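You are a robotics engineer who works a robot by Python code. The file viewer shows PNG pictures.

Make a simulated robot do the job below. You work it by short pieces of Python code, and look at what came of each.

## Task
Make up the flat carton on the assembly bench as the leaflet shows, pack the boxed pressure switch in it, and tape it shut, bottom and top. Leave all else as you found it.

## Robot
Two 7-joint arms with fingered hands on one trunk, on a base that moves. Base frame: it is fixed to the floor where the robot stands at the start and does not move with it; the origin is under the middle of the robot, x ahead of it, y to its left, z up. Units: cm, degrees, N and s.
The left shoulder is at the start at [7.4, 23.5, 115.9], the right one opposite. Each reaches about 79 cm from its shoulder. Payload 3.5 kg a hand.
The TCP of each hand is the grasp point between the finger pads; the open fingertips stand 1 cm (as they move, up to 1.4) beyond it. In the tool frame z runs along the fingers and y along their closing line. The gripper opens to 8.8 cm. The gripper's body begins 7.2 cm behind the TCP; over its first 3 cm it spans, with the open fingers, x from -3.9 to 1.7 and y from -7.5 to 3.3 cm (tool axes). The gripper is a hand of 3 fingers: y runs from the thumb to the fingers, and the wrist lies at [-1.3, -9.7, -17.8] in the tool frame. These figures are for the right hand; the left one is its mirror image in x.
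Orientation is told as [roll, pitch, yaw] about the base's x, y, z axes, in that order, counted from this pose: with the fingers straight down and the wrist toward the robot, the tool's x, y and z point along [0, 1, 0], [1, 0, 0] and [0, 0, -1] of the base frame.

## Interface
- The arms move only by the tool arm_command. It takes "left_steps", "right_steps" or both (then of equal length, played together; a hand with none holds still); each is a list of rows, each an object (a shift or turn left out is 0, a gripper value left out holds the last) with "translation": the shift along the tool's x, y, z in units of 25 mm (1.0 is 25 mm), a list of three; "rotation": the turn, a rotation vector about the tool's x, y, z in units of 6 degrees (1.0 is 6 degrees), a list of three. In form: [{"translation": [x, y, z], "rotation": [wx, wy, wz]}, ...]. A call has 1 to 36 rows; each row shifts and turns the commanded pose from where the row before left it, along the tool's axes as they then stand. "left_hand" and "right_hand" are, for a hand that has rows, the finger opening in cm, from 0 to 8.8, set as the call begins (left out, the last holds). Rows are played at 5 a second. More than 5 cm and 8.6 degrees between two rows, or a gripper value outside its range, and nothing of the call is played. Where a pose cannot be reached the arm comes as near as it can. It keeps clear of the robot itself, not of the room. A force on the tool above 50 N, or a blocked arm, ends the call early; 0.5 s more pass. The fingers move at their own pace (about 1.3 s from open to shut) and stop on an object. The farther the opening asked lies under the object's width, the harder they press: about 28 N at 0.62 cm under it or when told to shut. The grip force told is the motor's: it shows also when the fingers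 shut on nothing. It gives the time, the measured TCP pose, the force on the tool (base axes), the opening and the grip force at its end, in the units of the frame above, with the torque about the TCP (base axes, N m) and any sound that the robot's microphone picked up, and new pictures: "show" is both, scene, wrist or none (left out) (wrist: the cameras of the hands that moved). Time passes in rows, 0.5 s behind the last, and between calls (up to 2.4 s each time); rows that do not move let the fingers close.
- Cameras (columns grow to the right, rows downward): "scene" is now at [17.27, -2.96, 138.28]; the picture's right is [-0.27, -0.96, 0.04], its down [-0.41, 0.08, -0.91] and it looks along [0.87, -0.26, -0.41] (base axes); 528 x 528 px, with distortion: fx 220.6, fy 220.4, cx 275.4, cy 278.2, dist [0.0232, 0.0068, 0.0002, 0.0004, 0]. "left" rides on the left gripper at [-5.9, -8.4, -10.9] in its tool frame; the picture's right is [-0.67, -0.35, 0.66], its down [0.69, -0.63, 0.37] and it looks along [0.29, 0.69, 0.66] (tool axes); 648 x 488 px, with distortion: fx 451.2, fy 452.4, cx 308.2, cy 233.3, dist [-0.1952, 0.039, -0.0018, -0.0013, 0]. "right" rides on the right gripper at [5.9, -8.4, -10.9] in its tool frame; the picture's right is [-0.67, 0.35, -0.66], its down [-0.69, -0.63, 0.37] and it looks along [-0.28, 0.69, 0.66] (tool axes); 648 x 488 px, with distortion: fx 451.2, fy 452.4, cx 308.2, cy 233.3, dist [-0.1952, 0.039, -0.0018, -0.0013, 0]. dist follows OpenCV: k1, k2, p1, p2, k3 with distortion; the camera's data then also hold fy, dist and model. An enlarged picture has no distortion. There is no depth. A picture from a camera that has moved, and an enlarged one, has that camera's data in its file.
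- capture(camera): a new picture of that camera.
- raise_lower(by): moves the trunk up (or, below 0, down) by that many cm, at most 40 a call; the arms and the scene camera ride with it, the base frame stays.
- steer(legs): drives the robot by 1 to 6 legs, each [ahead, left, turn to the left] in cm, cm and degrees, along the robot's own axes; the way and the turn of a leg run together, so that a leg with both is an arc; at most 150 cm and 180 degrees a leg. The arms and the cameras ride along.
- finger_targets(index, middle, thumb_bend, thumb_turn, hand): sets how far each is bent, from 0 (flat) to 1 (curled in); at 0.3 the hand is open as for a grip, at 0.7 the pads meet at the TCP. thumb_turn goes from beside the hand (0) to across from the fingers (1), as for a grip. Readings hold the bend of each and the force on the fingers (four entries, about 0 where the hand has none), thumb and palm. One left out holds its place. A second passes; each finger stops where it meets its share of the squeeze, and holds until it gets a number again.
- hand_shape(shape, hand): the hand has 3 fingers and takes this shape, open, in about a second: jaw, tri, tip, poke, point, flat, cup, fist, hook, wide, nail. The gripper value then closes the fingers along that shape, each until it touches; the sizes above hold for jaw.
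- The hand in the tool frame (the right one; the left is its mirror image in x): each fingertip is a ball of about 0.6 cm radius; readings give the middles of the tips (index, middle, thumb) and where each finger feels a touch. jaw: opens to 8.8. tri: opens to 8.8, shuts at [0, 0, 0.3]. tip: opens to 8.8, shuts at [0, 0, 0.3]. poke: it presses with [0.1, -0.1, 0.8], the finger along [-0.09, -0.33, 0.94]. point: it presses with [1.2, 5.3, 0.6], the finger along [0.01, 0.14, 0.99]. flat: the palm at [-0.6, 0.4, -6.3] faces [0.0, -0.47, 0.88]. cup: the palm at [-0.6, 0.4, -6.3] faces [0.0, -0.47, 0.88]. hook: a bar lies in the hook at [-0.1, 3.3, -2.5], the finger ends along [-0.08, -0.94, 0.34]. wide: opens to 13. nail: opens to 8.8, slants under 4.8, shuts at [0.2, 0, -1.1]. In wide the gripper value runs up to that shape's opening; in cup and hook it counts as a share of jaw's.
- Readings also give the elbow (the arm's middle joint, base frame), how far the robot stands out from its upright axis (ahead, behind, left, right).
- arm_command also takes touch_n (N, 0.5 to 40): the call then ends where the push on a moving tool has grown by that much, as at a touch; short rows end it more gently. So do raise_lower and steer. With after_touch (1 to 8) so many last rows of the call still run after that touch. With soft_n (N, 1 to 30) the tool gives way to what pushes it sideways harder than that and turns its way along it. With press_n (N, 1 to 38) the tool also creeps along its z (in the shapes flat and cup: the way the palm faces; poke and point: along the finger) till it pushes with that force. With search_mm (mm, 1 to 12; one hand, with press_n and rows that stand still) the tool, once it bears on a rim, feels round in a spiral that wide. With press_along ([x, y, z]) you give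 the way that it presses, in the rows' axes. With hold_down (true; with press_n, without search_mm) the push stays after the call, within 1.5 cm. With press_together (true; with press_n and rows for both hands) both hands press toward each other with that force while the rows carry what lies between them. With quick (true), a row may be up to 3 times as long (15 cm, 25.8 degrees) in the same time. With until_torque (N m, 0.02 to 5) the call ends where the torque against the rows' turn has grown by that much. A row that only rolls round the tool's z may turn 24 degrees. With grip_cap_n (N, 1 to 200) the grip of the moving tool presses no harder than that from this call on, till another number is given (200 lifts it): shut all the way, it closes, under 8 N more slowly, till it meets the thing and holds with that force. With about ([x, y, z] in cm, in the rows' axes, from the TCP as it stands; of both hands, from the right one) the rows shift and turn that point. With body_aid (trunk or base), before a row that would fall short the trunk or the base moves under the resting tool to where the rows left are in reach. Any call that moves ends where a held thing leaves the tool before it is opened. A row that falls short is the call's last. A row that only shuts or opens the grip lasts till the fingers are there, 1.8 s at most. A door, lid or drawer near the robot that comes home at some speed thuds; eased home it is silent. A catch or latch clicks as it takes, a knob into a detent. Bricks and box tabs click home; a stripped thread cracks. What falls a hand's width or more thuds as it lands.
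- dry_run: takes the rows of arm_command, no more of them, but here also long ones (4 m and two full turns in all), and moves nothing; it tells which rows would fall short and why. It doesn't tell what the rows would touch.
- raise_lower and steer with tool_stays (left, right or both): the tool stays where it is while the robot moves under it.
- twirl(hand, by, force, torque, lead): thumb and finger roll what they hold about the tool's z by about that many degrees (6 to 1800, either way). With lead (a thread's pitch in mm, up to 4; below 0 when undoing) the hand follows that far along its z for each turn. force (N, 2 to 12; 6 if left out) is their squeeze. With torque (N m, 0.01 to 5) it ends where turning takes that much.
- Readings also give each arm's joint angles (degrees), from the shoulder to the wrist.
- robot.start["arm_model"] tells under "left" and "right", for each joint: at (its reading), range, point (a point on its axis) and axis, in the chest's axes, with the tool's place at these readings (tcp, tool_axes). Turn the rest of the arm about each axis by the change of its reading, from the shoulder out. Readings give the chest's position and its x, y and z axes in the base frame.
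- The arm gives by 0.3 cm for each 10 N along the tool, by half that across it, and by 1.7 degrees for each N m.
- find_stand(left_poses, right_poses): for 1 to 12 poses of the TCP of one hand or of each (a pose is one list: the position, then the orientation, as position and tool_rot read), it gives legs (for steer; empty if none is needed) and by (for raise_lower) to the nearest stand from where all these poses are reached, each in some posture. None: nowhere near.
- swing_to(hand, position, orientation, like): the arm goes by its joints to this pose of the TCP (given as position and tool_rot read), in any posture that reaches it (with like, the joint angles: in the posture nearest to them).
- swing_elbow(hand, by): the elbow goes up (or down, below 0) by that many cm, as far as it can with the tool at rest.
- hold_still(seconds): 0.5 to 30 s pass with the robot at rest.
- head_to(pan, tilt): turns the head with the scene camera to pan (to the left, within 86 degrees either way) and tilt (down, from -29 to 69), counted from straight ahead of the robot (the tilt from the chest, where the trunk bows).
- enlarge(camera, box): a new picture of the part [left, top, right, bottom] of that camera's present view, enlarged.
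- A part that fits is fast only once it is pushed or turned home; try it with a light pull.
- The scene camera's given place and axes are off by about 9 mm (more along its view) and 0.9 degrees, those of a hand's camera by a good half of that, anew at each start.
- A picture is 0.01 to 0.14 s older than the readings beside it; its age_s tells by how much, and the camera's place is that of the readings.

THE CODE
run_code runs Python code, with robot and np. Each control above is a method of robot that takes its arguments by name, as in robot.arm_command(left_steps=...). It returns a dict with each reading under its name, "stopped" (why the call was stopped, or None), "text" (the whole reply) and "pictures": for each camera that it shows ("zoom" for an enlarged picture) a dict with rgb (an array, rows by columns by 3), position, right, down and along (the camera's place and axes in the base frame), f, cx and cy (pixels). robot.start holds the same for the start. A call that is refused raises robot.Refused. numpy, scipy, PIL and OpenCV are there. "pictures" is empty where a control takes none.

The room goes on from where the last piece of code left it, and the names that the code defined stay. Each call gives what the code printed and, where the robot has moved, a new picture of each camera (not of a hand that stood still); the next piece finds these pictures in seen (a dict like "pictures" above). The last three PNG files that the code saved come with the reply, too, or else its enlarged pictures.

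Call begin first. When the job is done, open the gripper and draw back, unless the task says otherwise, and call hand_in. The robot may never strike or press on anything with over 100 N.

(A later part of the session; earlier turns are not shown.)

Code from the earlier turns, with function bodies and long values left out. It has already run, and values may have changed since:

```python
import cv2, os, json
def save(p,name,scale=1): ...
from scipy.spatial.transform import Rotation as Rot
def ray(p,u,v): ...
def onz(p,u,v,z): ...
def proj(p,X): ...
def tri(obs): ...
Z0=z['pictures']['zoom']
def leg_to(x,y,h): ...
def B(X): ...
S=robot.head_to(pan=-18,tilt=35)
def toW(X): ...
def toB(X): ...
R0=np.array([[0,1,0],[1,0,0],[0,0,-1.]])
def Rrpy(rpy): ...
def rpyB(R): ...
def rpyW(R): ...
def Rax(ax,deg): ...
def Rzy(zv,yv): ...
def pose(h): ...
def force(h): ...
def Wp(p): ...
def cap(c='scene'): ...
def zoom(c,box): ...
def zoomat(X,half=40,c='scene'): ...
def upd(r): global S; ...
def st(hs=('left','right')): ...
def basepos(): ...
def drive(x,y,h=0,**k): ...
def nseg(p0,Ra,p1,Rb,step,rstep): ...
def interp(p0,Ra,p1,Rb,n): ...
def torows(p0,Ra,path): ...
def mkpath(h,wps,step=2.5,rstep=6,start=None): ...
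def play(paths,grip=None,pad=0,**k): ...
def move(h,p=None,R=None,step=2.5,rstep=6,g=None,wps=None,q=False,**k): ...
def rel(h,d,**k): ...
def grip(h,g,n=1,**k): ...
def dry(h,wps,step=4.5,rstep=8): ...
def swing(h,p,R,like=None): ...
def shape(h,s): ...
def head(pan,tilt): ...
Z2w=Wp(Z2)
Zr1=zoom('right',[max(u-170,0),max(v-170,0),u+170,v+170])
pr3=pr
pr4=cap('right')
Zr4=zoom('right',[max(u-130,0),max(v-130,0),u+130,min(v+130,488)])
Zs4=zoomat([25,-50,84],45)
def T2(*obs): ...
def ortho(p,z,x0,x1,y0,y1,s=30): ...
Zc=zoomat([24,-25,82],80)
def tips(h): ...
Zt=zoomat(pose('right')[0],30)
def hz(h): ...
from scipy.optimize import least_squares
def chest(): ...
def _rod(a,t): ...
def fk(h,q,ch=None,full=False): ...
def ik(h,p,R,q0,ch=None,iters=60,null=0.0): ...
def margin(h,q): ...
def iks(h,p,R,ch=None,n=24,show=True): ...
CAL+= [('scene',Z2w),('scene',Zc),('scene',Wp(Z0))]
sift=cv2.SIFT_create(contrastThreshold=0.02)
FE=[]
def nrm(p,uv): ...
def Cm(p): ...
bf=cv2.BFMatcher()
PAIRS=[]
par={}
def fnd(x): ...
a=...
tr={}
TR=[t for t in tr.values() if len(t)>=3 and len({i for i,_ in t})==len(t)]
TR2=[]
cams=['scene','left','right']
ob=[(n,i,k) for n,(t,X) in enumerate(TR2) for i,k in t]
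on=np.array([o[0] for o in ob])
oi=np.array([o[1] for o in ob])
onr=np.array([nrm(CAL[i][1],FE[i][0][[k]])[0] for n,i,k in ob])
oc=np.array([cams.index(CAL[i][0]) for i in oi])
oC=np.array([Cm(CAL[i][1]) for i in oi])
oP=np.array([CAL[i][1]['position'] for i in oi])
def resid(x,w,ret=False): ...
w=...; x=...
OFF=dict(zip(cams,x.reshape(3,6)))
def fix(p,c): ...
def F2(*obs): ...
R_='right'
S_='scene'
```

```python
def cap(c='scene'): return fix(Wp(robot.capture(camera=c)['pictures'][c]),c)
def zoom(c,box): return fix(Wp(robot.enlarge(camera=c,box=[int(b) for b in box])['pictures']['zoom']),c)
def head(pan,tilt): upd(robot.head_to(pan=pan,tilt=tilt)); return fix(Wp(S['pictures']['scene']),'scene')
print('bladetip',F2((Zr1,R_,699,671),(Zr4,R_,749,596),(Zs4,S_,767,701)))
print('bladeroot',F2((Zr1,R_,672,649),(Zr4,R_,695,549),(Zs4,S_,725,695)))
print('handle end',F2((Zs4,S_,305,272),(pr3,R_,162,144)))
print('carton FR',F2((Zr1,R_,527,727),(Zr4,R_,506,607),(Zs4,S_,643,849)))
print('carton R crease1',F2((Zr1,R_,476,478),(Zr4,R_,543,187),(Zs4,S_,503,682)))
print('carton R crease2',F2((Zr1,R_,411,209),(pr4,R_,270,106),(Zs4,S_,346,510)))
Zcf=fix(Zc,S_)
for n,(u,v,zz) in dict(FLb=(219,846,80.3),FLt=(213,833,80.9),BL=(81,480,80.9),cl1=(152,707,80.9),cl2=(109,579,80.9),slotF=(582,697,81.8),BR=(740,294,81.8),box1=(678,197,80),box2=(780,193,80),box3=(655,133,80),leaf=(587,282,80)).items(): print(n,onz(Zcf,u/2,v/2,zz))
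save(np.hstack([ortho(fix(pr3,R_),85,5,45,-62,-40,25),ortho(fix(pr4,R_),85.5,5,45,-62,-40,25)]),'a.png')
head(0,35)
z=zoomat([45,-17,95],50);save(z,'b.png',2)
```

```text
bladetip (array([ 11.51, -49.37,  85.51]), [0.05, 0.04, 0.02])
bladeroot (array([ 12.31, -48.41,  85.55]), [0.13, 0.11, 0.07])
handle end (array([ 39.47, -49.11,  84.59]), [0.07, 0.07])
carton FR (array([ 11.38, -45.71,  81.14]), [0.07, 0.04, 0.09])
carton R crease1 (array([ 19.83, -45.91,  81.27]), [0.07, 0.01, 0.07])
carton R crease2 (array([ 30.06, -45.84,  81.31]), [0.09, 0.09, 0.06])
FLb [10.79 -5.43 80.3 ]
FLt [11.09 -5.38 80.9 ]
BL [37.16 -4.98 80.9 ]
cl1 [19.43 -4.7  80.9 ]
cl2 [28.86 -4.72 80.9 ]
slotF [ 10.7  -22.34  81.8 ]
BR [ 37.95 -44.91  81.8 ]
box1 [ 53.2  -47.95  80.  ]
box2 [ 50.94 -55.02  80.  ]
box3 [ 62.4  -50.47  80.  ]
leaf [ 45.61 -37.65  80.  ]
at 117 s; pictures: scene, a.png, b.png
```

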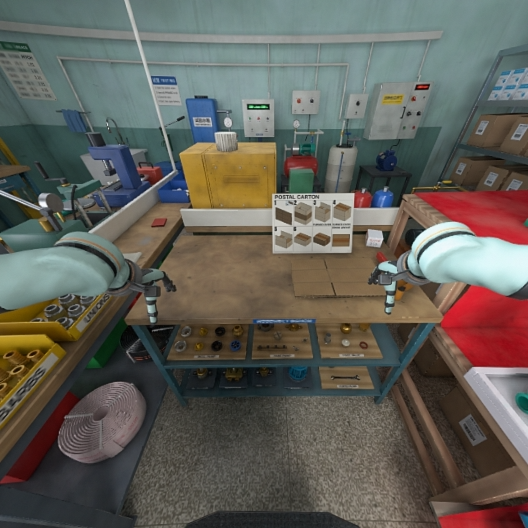

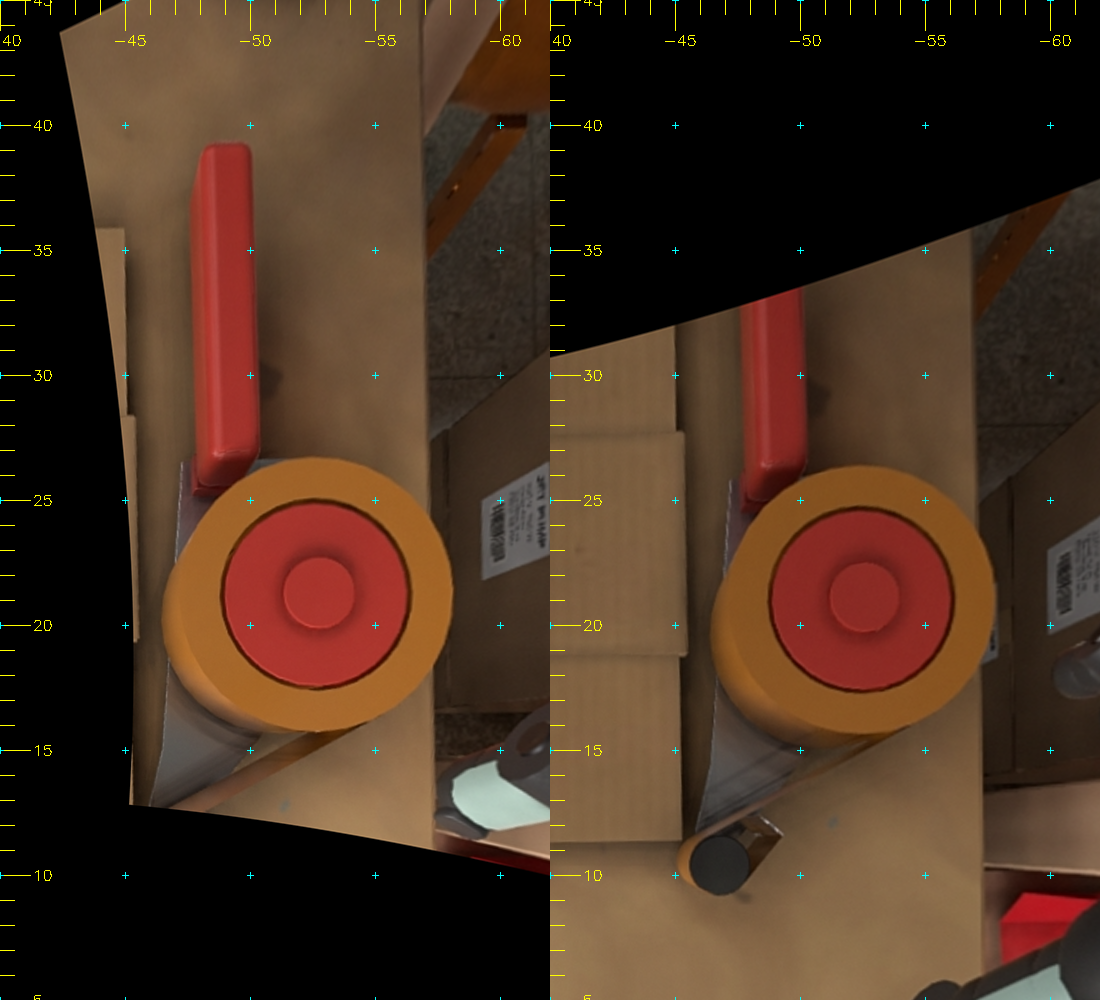

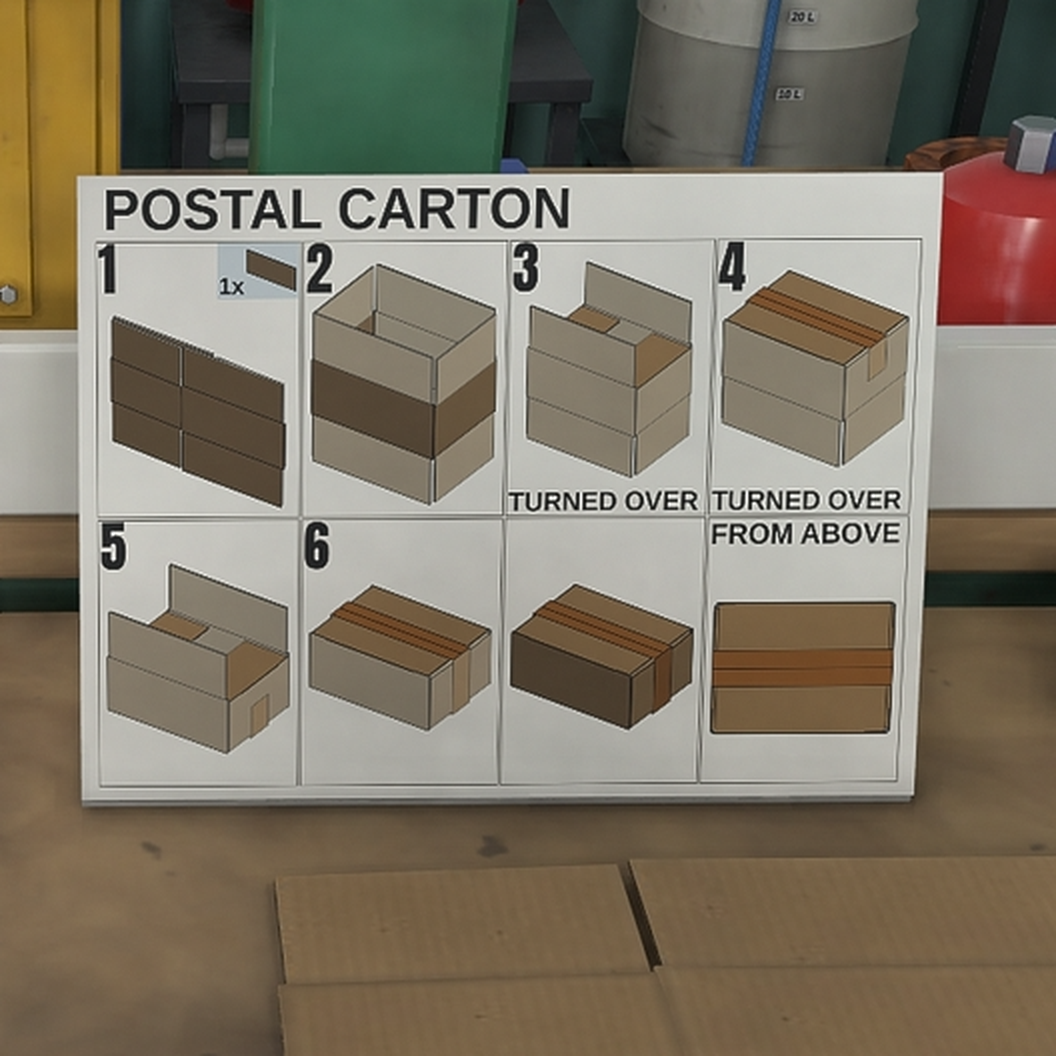

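```python
GUN0=dict(roller=np.array([10.33,-46.77,85.6]),hub=np.array([21.04,-52.51,85.79]),hend=np.array([39.47,-49.11,84.6]),blade=np.array([11.51,-49.37,85.5]))
def play(paths,grip=None,pad=0,**k):
    rows={h:torows(*pose(h),pa) for h,pa in paths.items()}
    n=max(len(r) for r in rows.values())+pad
    for h in rows: rows[h]+=[dict(translation=[0,0,0],rotation=[0,0,0])]*(n-len(rows[h]))
    for i in range(0,n,36):
        a={h+'_steps':r[i:i+36] for h,r in rows.items()}
        if grip and i==0:
            for h,g in grip.items(): a[h+'_hand']=g
        upd(robot.arm_command(**a,**k))
        if 'out of reach' in S['text']:
            print('!!!',[l for l in S['text'].split('\n') if 'out of reach' in l]); raise RuntimeError('out of reach')
        if S['stopped']: break
    return S
upd(robot.raise_lower(by=-6))
drive(-43,6,0)
head(0,48)
move('left',[24,-8,90],Rax('z',-30)@R0,g=0.3)
move('left',[24,-8,84],None)
move('left',[24,-8,80.5],None,step=0.3,touch_n=2)
print(S['left_joint angles'])
```

```text
base [-43.63   6.31  -0.2 ] None
!!! ['left hand out of reach, approached as far as the arm can: row 18 (row 18: the arm is stretched; short by 2.4 cm and 2.0 degrees)']
Traceback (most recent call last):
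  File "code23", line 19, in <module>
    move('left',[24,-8,90],Rax('z',-30)@R0,g=0.3)
    ~~~~^^^^^^^^^^^^^^^^^^^^^^^^^^^^^^^^^^^^^^^^^
  File "code9", line 73, in move
    play({h:mkpath(h,wps or [(p,R)],step,rstep)},grip=None if g is None else {h:g},**k)
    ~~~~^^^^^^^^^^^^^^^^^^^^^^^^^^^^^^^^^^^^^^^^^^^^^^^^^^^^^^^^^^^^^^^^^^^^^^^^^^^^^^^
  File "code23", line 13, in play
    print('!!!',[l for l in S['text'].split('\n') if 'out of reach' in l]); raise RuntimeError('out of reach')
                                                                            ^^^^^^^^^^^^^^^^^^^^^^^^^^^^^^^^^^
RuntimeError: out of reach
at 128 s; pictures: scene, right, left
```

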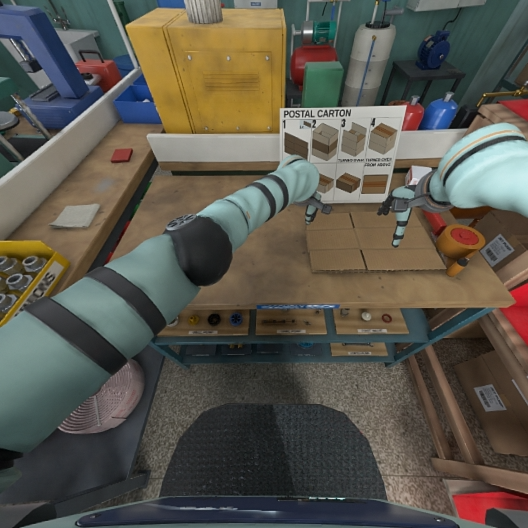

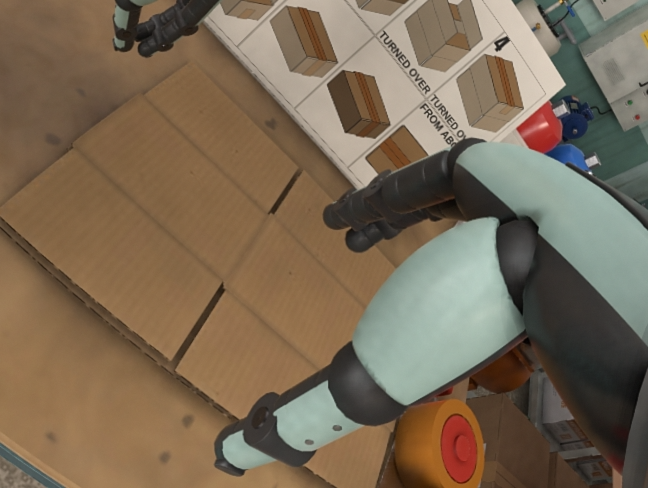

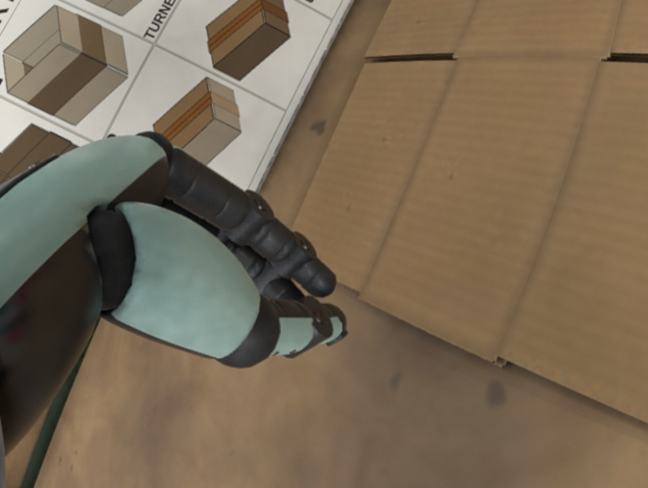

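```python
move('left',[14,-4,92],Rax('z',-30)@R0)
move('right',[-2,-25,102],R0)
drive(-32,5,0)
move('left',[24,-8,84],Rax('z',-30)@R0)
move('left',[24,-8,80.5],None,step=0.3,touch_n=2)
print(S['left_joint angles'])
```

```text
left p [13.84 -3.82 92.02] rpy [  0.   -0.1 -29.8] F [ 0.48  0.15 -0.1 ] M [ 0.02  0.   -0.01] w 0.26 gf 0.0 elb [ -8.  28. 112.]
right p [ -2.   -24.9  101.86] rpy [-0.1  0.2 -0.2] F [0.   0.32 0.6 ] M [-0.   -0.03  0.04] w 8.12 gf 0.0 elb [-32. -46. 124.]
base [-32.05   4.34   0.1 ] None
left p [24.15 -7.63 84.03] rpy [ -0.1   0.2 -30. ] F [-0.17 -0.79  1.5 ] M [ 0.   -0.02  0.01] w 0.26 gf 0.0 elb [  2.  23. 107.]
left p [23.88 -8.1  81.88] rpy [ -0.1   0.1 -30. ] F [ 0.03 -0.22  0.1 ] M [-0.03  0.    0.01] w 0.26 gf 0.2 elb [  1.  22. 106.]
STOPPED stopped in row 9 (left hand): the force on the tool changed by as much as was asked; the commanded pose now lies on the row's line, as far along as the tool got
[75.4, 5.0, -72.9, 54.2, 58.4, -58.2, 60.6]
at 140 s; pictures: scene, right, left
```

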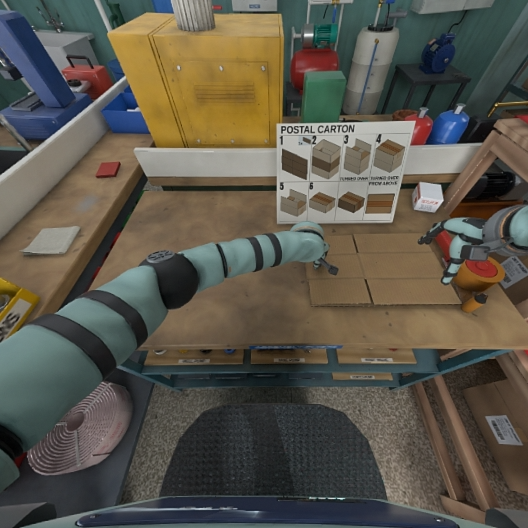

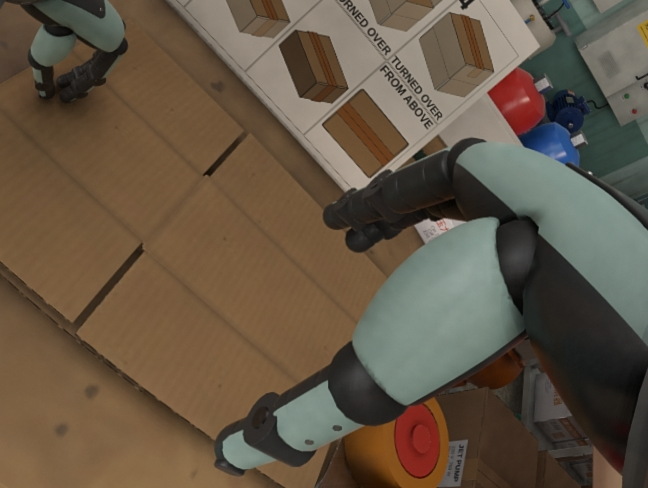

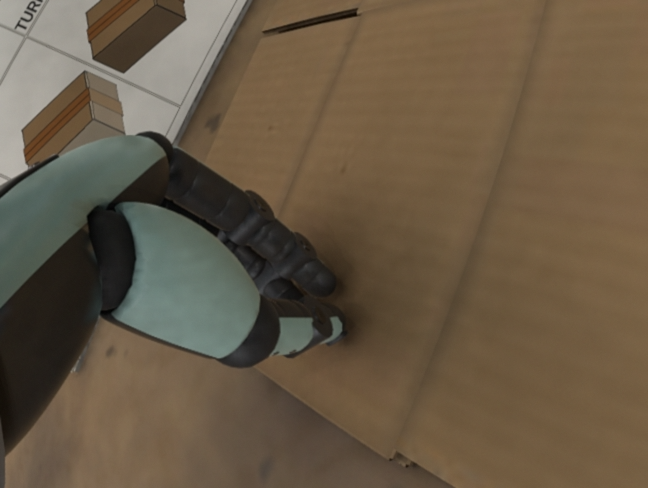

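```python
move('left',None,None,pad=3,press_n=4)
rel('left',[0,8,0],step=1,press_n=4)
```

```text
left p [23.98 -8.23 81.79] rpy [ -0.2   0.  -30.1] F [0.02 1.58 4.1 ] M [-0.   -0.01  0.02] w 0.31 gf 0.0 elb [  2.  21. 106.]
left p [24.15  0.01 81.28] rpy [ -0.2   0.  -30.1] F [ 0.09 -0.03  0.7 ] M [ 0.   -0.02 -0.03] w 0.18 gf 0.0 elb [  1.  30. 105.]
at 146 s; pictures: scene, left
```

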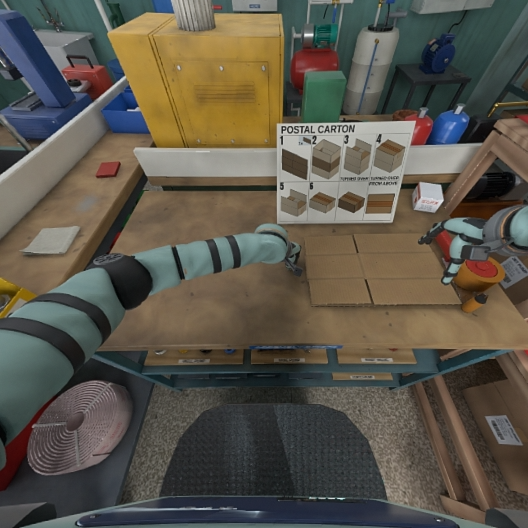

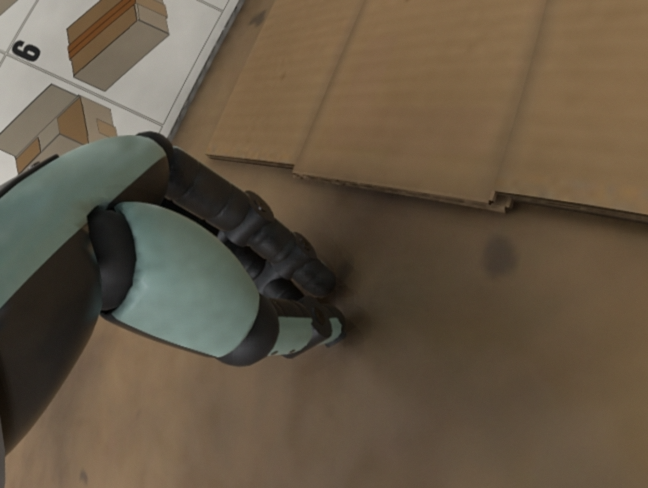

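```python
rel('left',[0,0,4])
move('left',[24.3,-12,85],None)
move('left',[24.3,-12,80.5],None,step=0.3,touch_n=2)
move('left',None,None,pad=4,press_n=10)
rel('left',[0,2,0],step=.4,press_n=10)
print(S['left_finger forces'],[l for l in S['text'].split('\n') if 'touch' in l])
def oview(z=81,x0=0,x1=45,y0=-50,y1=30,s=13,half=110,name='a.png'):
    p=zoomat([(x0+x1)/2,(y0+y1)/2,z],half);save(ortho(p,z,x0,x1,y0,y1,s),name);return p
p=oview()
```

```text
left p [24.28 -0.22 85.23] rpy [ -0.2   0.1 -30.1] F [0.32 0.31 0.2 ] M [0.04 0.04 0.02] w 0.18 gf 0.1 elb [  3.  31. 107.]
left p [ 24.15 -12.01  85.15] rpy [ -0.2   0.1 -30.1] F [ 0.44 -0.57  0.4 ] M [ 0.   -0.02  0.  ] w 0.18 gf 0.1 elb [  1.  18. 108.]
left p [ 24.35 -11.95  81.98] rpy [ -0.2   0.1 -30.1] F [ 0.79  0.15 -0.8 ] M [0.   0.03 0.  ] w 0.34 gf 0.0 elb [  0.  17. 109.]
STOPPED stopped in row 12 (left hand): the force on the tool changed by as much as was asked; the commanded pose now lies on the row's line, as far along as the tool got
left p [ 24.36 -12.14  81.88] rpy [ -0.3   0.  -30.1] F [ 1.82 -1.47  6.6 ] M [-0.1  -0.03 -0.01] w 0.63 gf 17.7 elb [  0.  16. 109.]
left p [ 24.18 -10.13  82.  ] rpy [ -0.4  -0.2 -30.1] F [-0.29 -3.92  9.  ] M [-0.14 -0.04  0.01] w 0.29 gf 0.1 elb [  1.  19. 109.]
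[9.1, 0.0, 0.0, 0.0, 0.0, 0.0] ['left_touch: [[-0.86, 0.89, 1.05], -, -]']
at 157 s; pictures: scene, left, a.png
```

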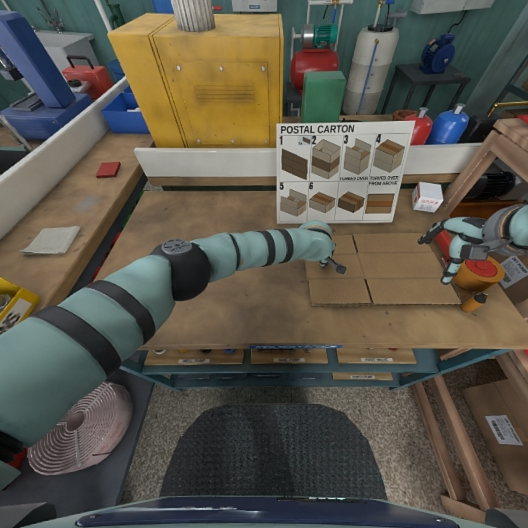

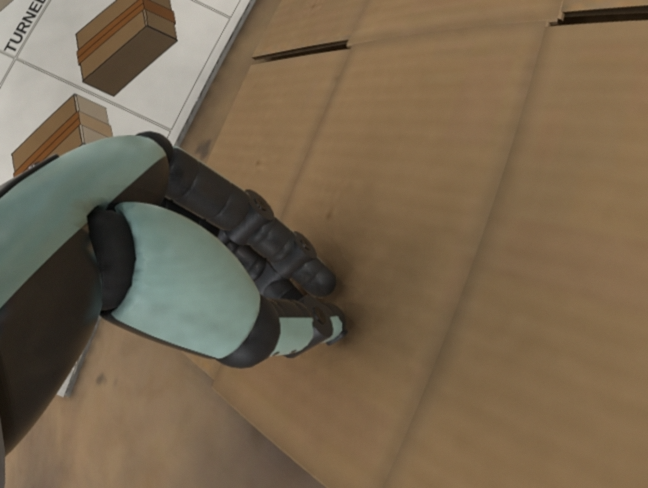

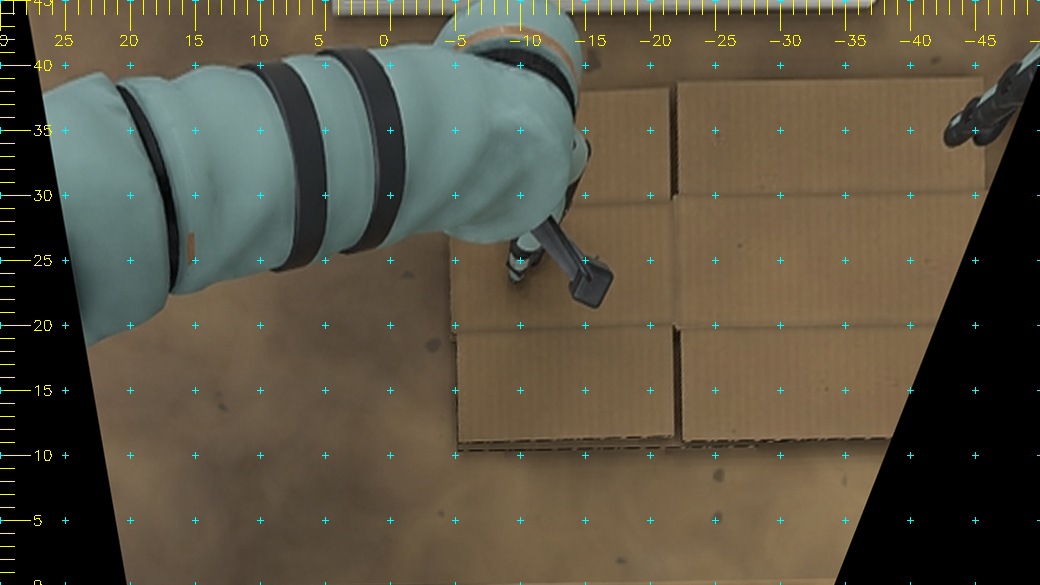

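```python
rel('left',[0,0,5])
shape('left','wide');print(S['left_fingertips'],S['left_gripper_width'])
ft=np.array(S['left_fingertips'])
d=ft[0]-ft[2];Rl=Rax('z',-np.degrees(np.arctan2(d[0],d[1]))+0.5)@R0
mid=(ft[0]+ft[2])/2
p=np.array([24.6,-21.8,84])-Rl@mid
move('left',p,Rl);print(tips('left'))
a=zoom('left',[0,0,648,488]);save(a,'a.png')
z=zoomat([24,-22,81],40);save(z,'b.png',1.5)
```

```text
left p [24.42 -9.95 86.37] rpy [  0.    0.1 -30.1] F [ 0.82  0.24 -0.6 ] M [ 0.04 -0.04  0.  ] w 0.21 gf 0.0 elb [  2.  20. 111.]
[[-0.5, 6.84, -1.09], [0.95, 6.63, -0.76], [-0.01, -6.83, -1.11]] 12.74
!!! ["left hand out of reach, approached as far as the arm can: row 3 (row 3: the arm would meet the robot's body; short by 1.2 cm and 3.0 degrees)"]
Traceback (most recent call last):
  File "code27", line 8, in <module>
    move('left',p,Rl);print(tips('left'))
    ~~~~^^^^^^^^^^^^^
  File "code9", line 73, in move
    play({h:mkpath(h,wps or [(p,R)],step,rstep)},grip=None if g is None else {h:g},**k)
    ~~~~^^^^^^^^^^^^^^^^^^^^^^^^^^^^^^^^^^^^^^^^^^^^^^^^^^^^^^^^^^^^^^^^^^^^^^^^^^^^^^^
  File "code23", line 13, in play
    print('!!!',[l for l in S['text'].split('\n') if 'out of reach' in l]); raise RuntimeError('out of reach')
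                                                                            ^^^^^^^^^^^^^^^^^^^^^^^^^^^^^^^^^^
RuntimeError: out of reach
at 163 s; pictures: scene, left
```

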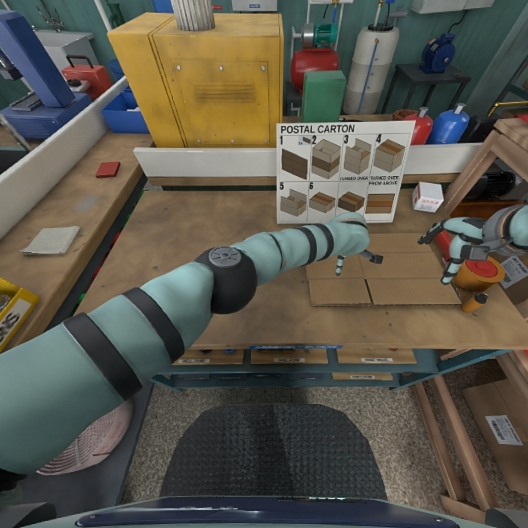

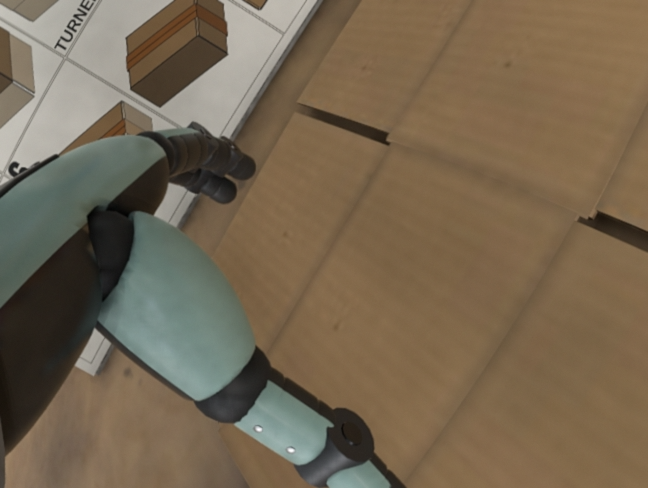

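```python
rel('left',[0,4,6],q=True)
move('left',[15,35,97],Rax('z',-30)@R0)
shape('left','jaw')
shape('right','wide');print(S['right_fingertips'],S['right_gripper_width'])
ft=np.array(S['right_fingertips'])
d=ft[1]-ft[2];Rl=Rax('z',-np.degrees(np.arctan2(d[0],d[1]))+0.5)@Rax('y',-1.4)@R0
mid=(ft[1]+ft[2])/2
p=np.array([24.6,-21.8,83.2])-Rl@mid
move('right',wps=[(p+[0,0,8],Rl),(p,Rl)]);print(tips('right'))
a=cap('right');
im=a['rgb'].copy()
for X in tips('right'):
    u,v=proj(a,[X[0],X[1],81.3])[0];cv2.circle(im,(int(u),int(v)),3,(255,0,0),-1)
save(im,'a.png',1.5)
```

```text
left p [14.76 34.74 96.99] rpy [ -0.1  -0.1 -29.4] F [-0.42 -0.6   0.  ] M [0.   0.03 0.02] w 12.94 gf 0.1 elb [-16.  56. 124.]
[[0.54, 7.05, -1.25], [-0.89, 6.98, -1.05], [-0.08, -7.0, -1.23]] 12.86
right p [ 24.51 -21.22  82.19] rpy [-0.1 -1.4  3.9] F [-1.03  0.99 -0.2 ] M [-0.    0.02  0.  ] w 12.99 gf 0.0 elb [ -8. -40. 107.]
[[ 31.48 -20.2   83.61]
 [ 31.58 -21.62  83.45]
 [ 17.39 -21.7   83.32]]
at 177 s; pictures: scene, right, left, a.png
```

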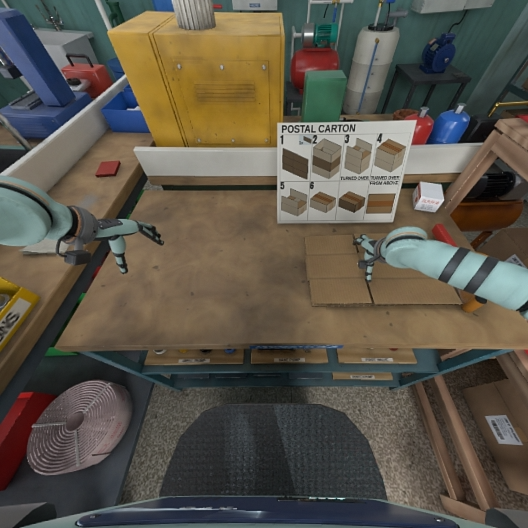

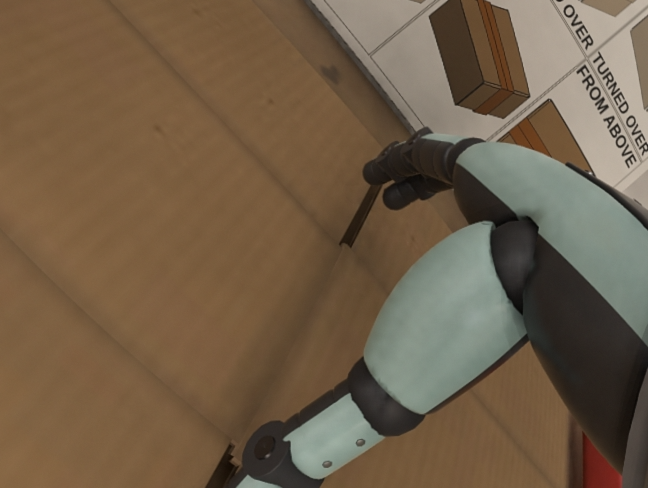

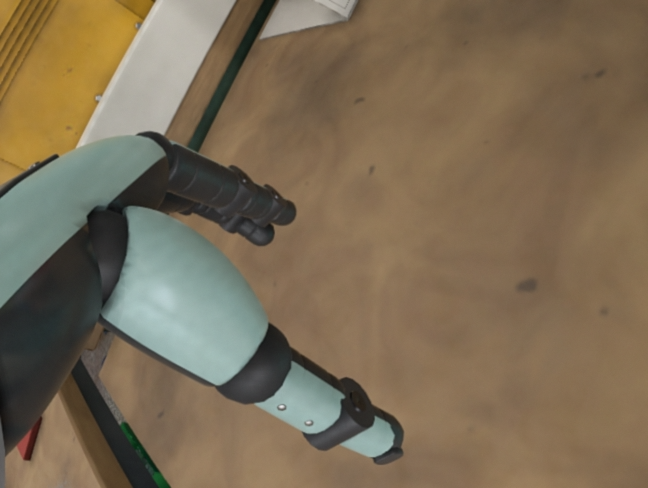

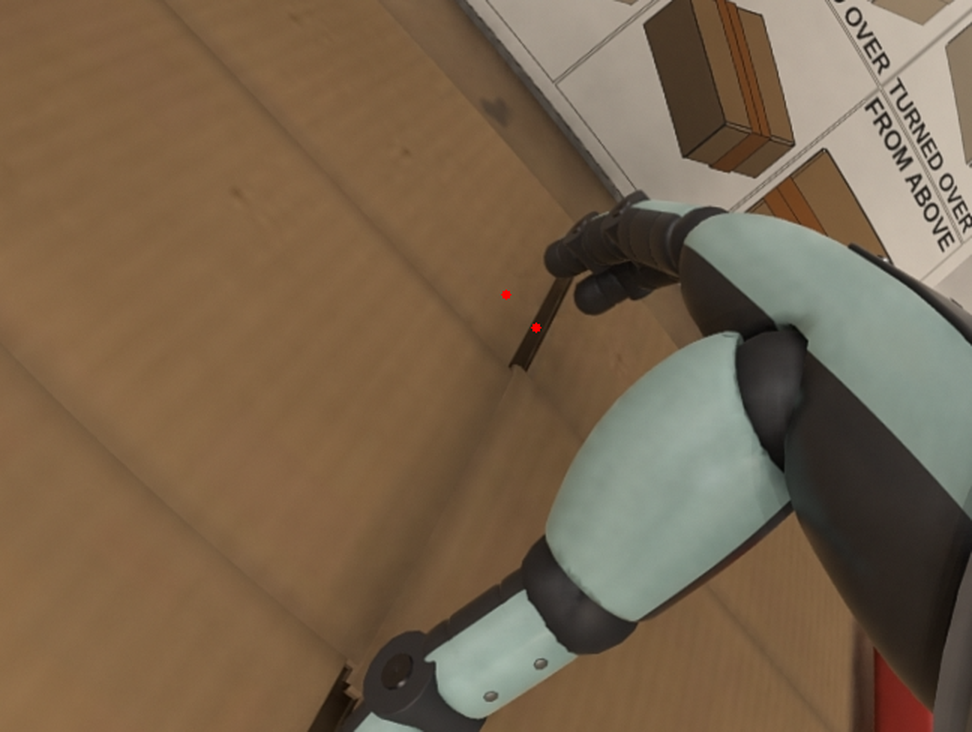

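```python
rel('right',[0,-.1,-2.5],step=.3,touch_n=2)
move('right',None,None,pad=3,press_n=4);print(tips('right'),S['right_finger forces'])
rel('right',[0,4,0],step=.5,press_n=4);print(tips('right'),S['right_finger forces'])
p=oview()
```

```text
right p [ 24.67 -21.4   80.52] rpy [-0.1 -1.4  3.9] F [-0.13 -0.06 -0.3 ] M [-0.01 -0.03  0.02] w 12.99 gf 0.1 elb [ -8. -40. 106.]
STOPPED stopped in row 7 (right hand): the force on the tool changed by as much as was asked; the commanded pose now lies on the row's line, as far along as the tool got
right p [ 24.57 -21.28  80.48] rpy [ 0.  -1.6  3.8] F [-0.22  0.6   2.5 ] M [-0.02 -0.05 -0.02] w 12.99 gf 0.1 elb [ -8. -40. 106.]
[[ 31.53 -20.27  81.93]
 [ 31.77 -21.68  81.85]
 [ 17.44 -21.75  81.58]] [0.1, 2.5, 0.0, 0.0, 1.5, 0.1]
right p [ 24.61 -17.45  80.51] rpy [ 0.  -1.9  3.5] F [ 0.2  -1.87  4.9 ] M [ 0.   -0.23 -0.15] w 12.99 gf 0.0 elb [ -7. -38. 105.]
[[ 31.56 -16.48  81.99]
 [ 31.75 -17.89  81.88]
 [ 17.47 -17.89  81.57]] [0.1, 4.5, 0.1, 0.1, 2.8, 0.0]
at 182 s; pictures: scene, right, a.png
```

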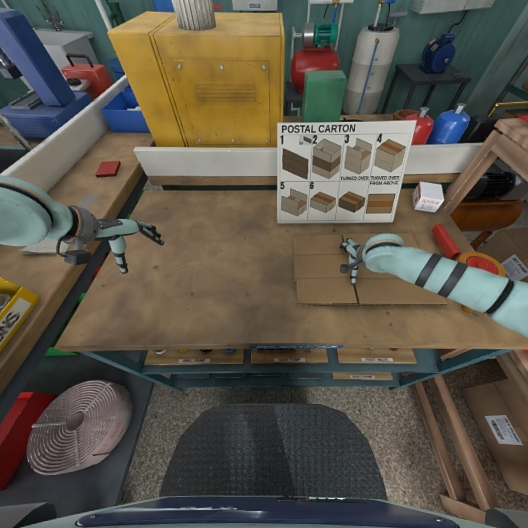

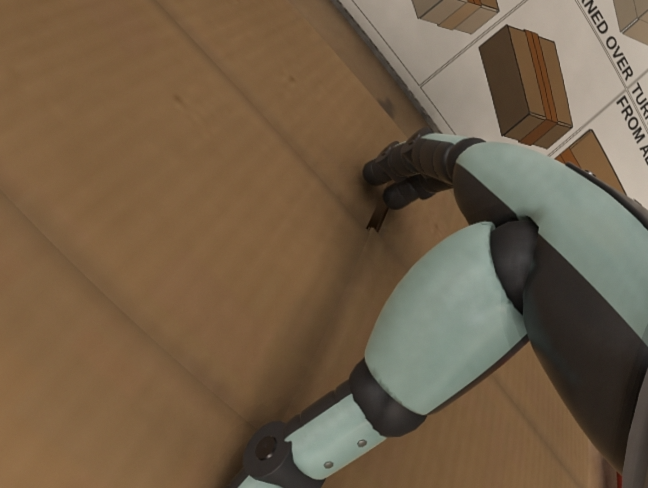

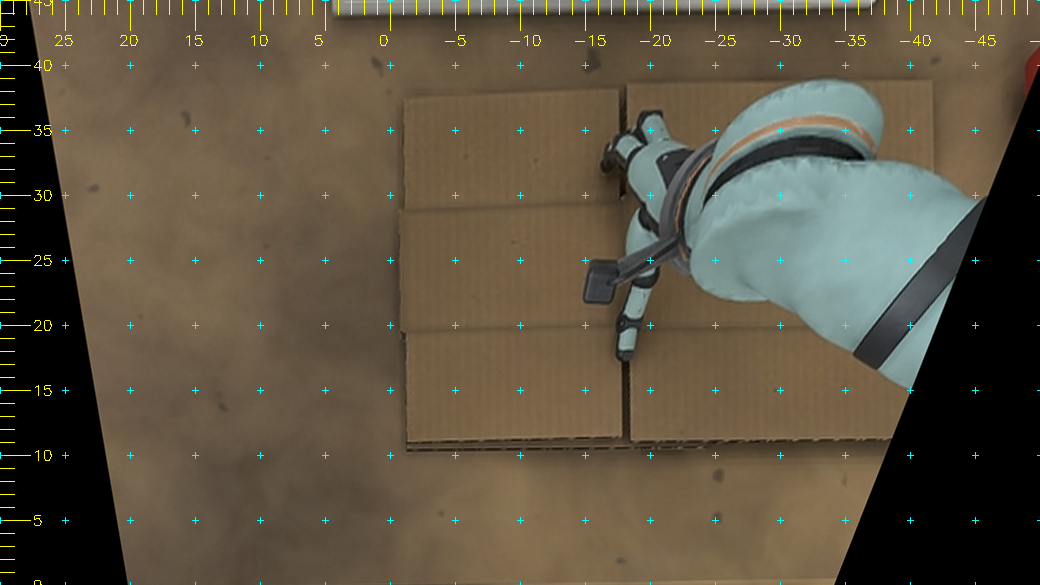

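```python
rel('right',[-3,18,0],step=.8,press_n=4)
rel('right',[-5,2,0],step=.6,press_n=4)
rel('right',[0,0,6],q=True)
shape('right','jaw')
move('right',[10,-35,100],Rax('z',30)@R0)
p=oview(y0=-35,y1=35,s=15)
```

```text
right p [21.5   0.67 80.57] rpy [-0.1 -1.8  3.6] F [-1.22 -1.38  5.7 ] M [ 0.01 -0.15 -0.11] w 12.94 gf 0.0 elb [ -3. -27. 100.]
right p [16.41  2.64 80.45] rpy [ 0.  -1.7  3.8] F [1.65 0.17 3.  ] M [ 0.02 -0.13 -0.09] w 13.0 gf 0.0 elb [ -4. -26.  98.]
right p [ 10.2  -35.14 100.14] rpy [ 0.2 -0.1 30. ] F [-0.22 -0.03 -0.6 ] M [ 0.   -0.02 -0.04] w 8.3 gf 0.1 elb [-25. -49. 122.]
at 196 s; pictures: scene, right, a.png
```

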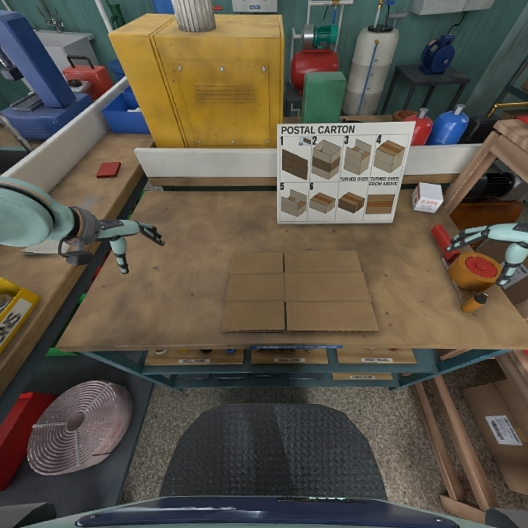

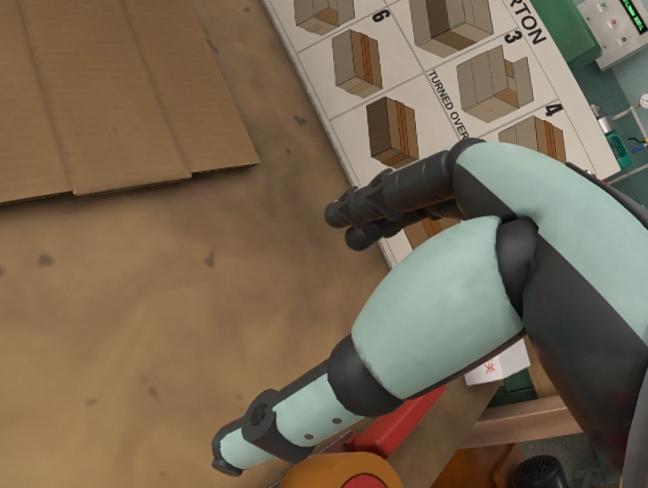

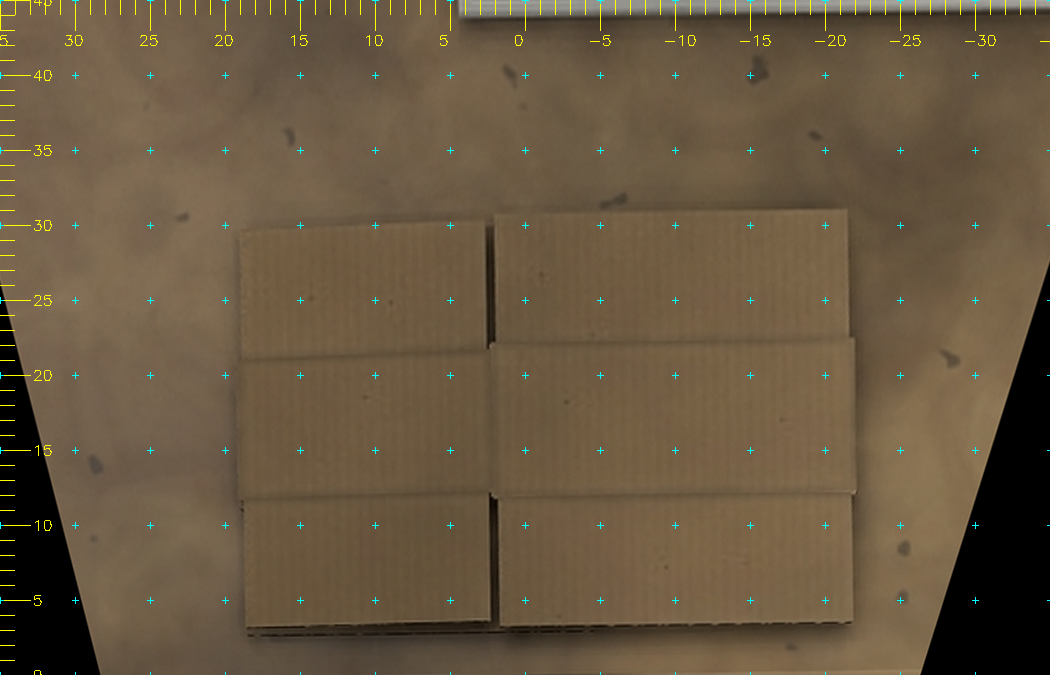

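```python
shape('left','point');shape('right','point')
print(S['left_fingertips'],S['right_fingertips'],S['left_bend'],S['right_bend'])
def tipmove(h,X,R,i=0):
    return np.array(X,float)-R@np.array(S[h+'_fingertips'][i])
RL=Rax('z',-50)@R0;RR=Rax('z',50)@R0
play({'left':mkpath('left',[(tipmove('left',[16.6,22,90],RL),RL),(tipmove('left',[16.6,22,82],RL),RL)]),
      'right':mkpath('right',[(tipmove('right',[17.2,-25,90],RR),RR),(tipmove('right',[17.2,-25,82],RR),RR)])})
st();print(tips('left'),tips('right'))
```

```text
[[-1.0, 5.3, 0.03], [0.82, -0.62, -4.89], [-1.51, 2.52, -2.35]] [[1.27, 5.58, -0.07], [-0.72, -0.56, -4.33], [1.53, 2.76, -2.41]] [0.29, 1.0, 0.99, 0.87] [0.26, 0.96, 1.0, 0.63]
left p [13.98 26.52 82.  ] rpy [  0.    0.  -50.1] F [ 0.16  0.47 -0.5 ] M [-0.01  0.   -0.03] w 8.07 gf 0.0 elb [ -9.  53. 114.]
right p [ 14.74 -30.07  81.75] rpy [ 0.   0.  50.1] F [-0.35 -0.09  0.  ] M [-0.03 -0.01  0.04] w 0.0 gf 0.1 elb [-18. -45. 105.]
[[16.62 21.82 81.97]
 [14.21 27.53 86.89]
 [14.44 23.62 84.35]] [[ 17.19 -25.22  81.7 ]
 [ 15.   -31.    86.58]
 [ 15.25 -27.05  84.01]]
at 202 s; pictures: scene, right, left
```

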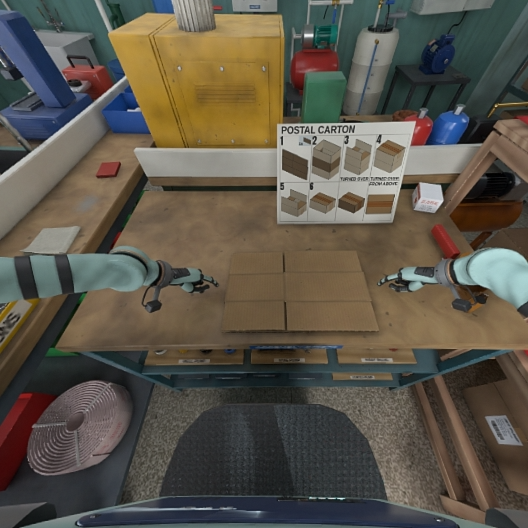

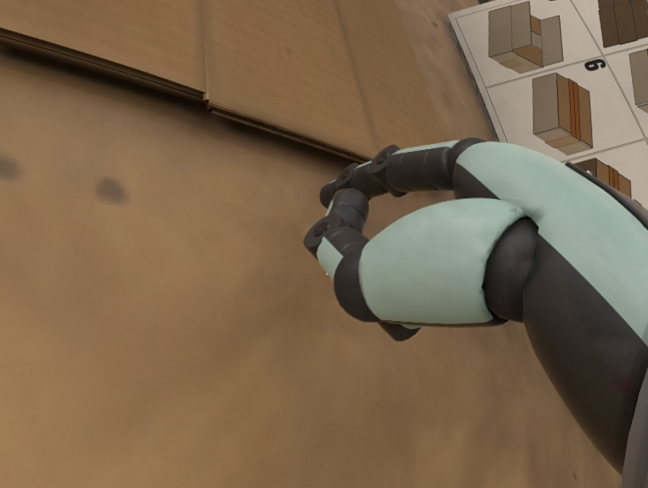

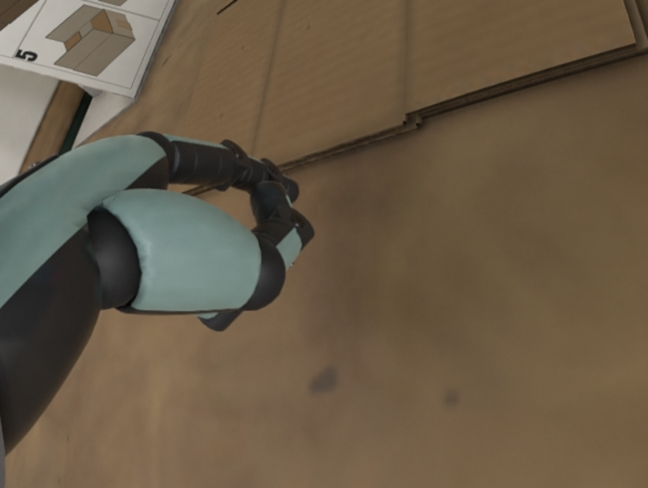

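```python
rel('left',[0,0,-2],step=.25,touch_n=1.5,q=True);print(tips('left')[0])
rel('right',[0,0,-2],step=.25,touch_n=1.5,q=True);print(tips('right')[0])
play({'left':mkpath('left',[(tipmove('left',[16.6,19.75,tips('left')[0][2]+.03],RL),RL)],step=.5),
      'right':mkpath('right',[(tipmove('right',[17.2,-23,tips('right')[0][2]+.08],RR),RR)],step=.5)})
rel('right',[0,2,0],step=.15,touch_n=3,q=True)
st();print(tips('left')[0],tips('right')[0])
def touch():
    for l in S['text'].split('\n'):
        if '_touch' in l or 'finger forces' in l: print(l)
touch()
```

```text
[16.44 21.75 80.44]
[ 17.16 -25.13  80.47]
left p [14.04 24.55 80.51] rpy [ -0.1   0.  -50. ] F [-0.08  1.61  1.3 ] M [-0.02 -0.03  0.02] w 8.06 gf 0.1 elb [ -8.  52. 112.]
right p [ 14.82 -27.02  80.47] rpy [ 0.   0.  50.1] F [-0.47 -2.27  1.5 ] M [ 0.08 -0.02 -0.05] w 8.07 gf 0.0 elb [-17. -44. 104.]
STOPPED stopped in row 9 (right hand): the force on the tool changed by as much as was asked; the commanded pose now lies on the row's line, as far along as the tool got
[16.56 19.85 80.6 ] [ 17.37 -22.33  80.44]
left_finger forces: [2.6, 0.0, 0.1, 0.1, 0.0, 0.0]
left_touch: [[-1.43, 5.63, 0.12], -, -]
right_finger forces: [3.4, 0.0, 0.1, 0.0, 0.0, 0.0]
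right_touch: [[1.26, 5.56, 0.12], -, -]
at 210 s; pictures: scene, right, left
```

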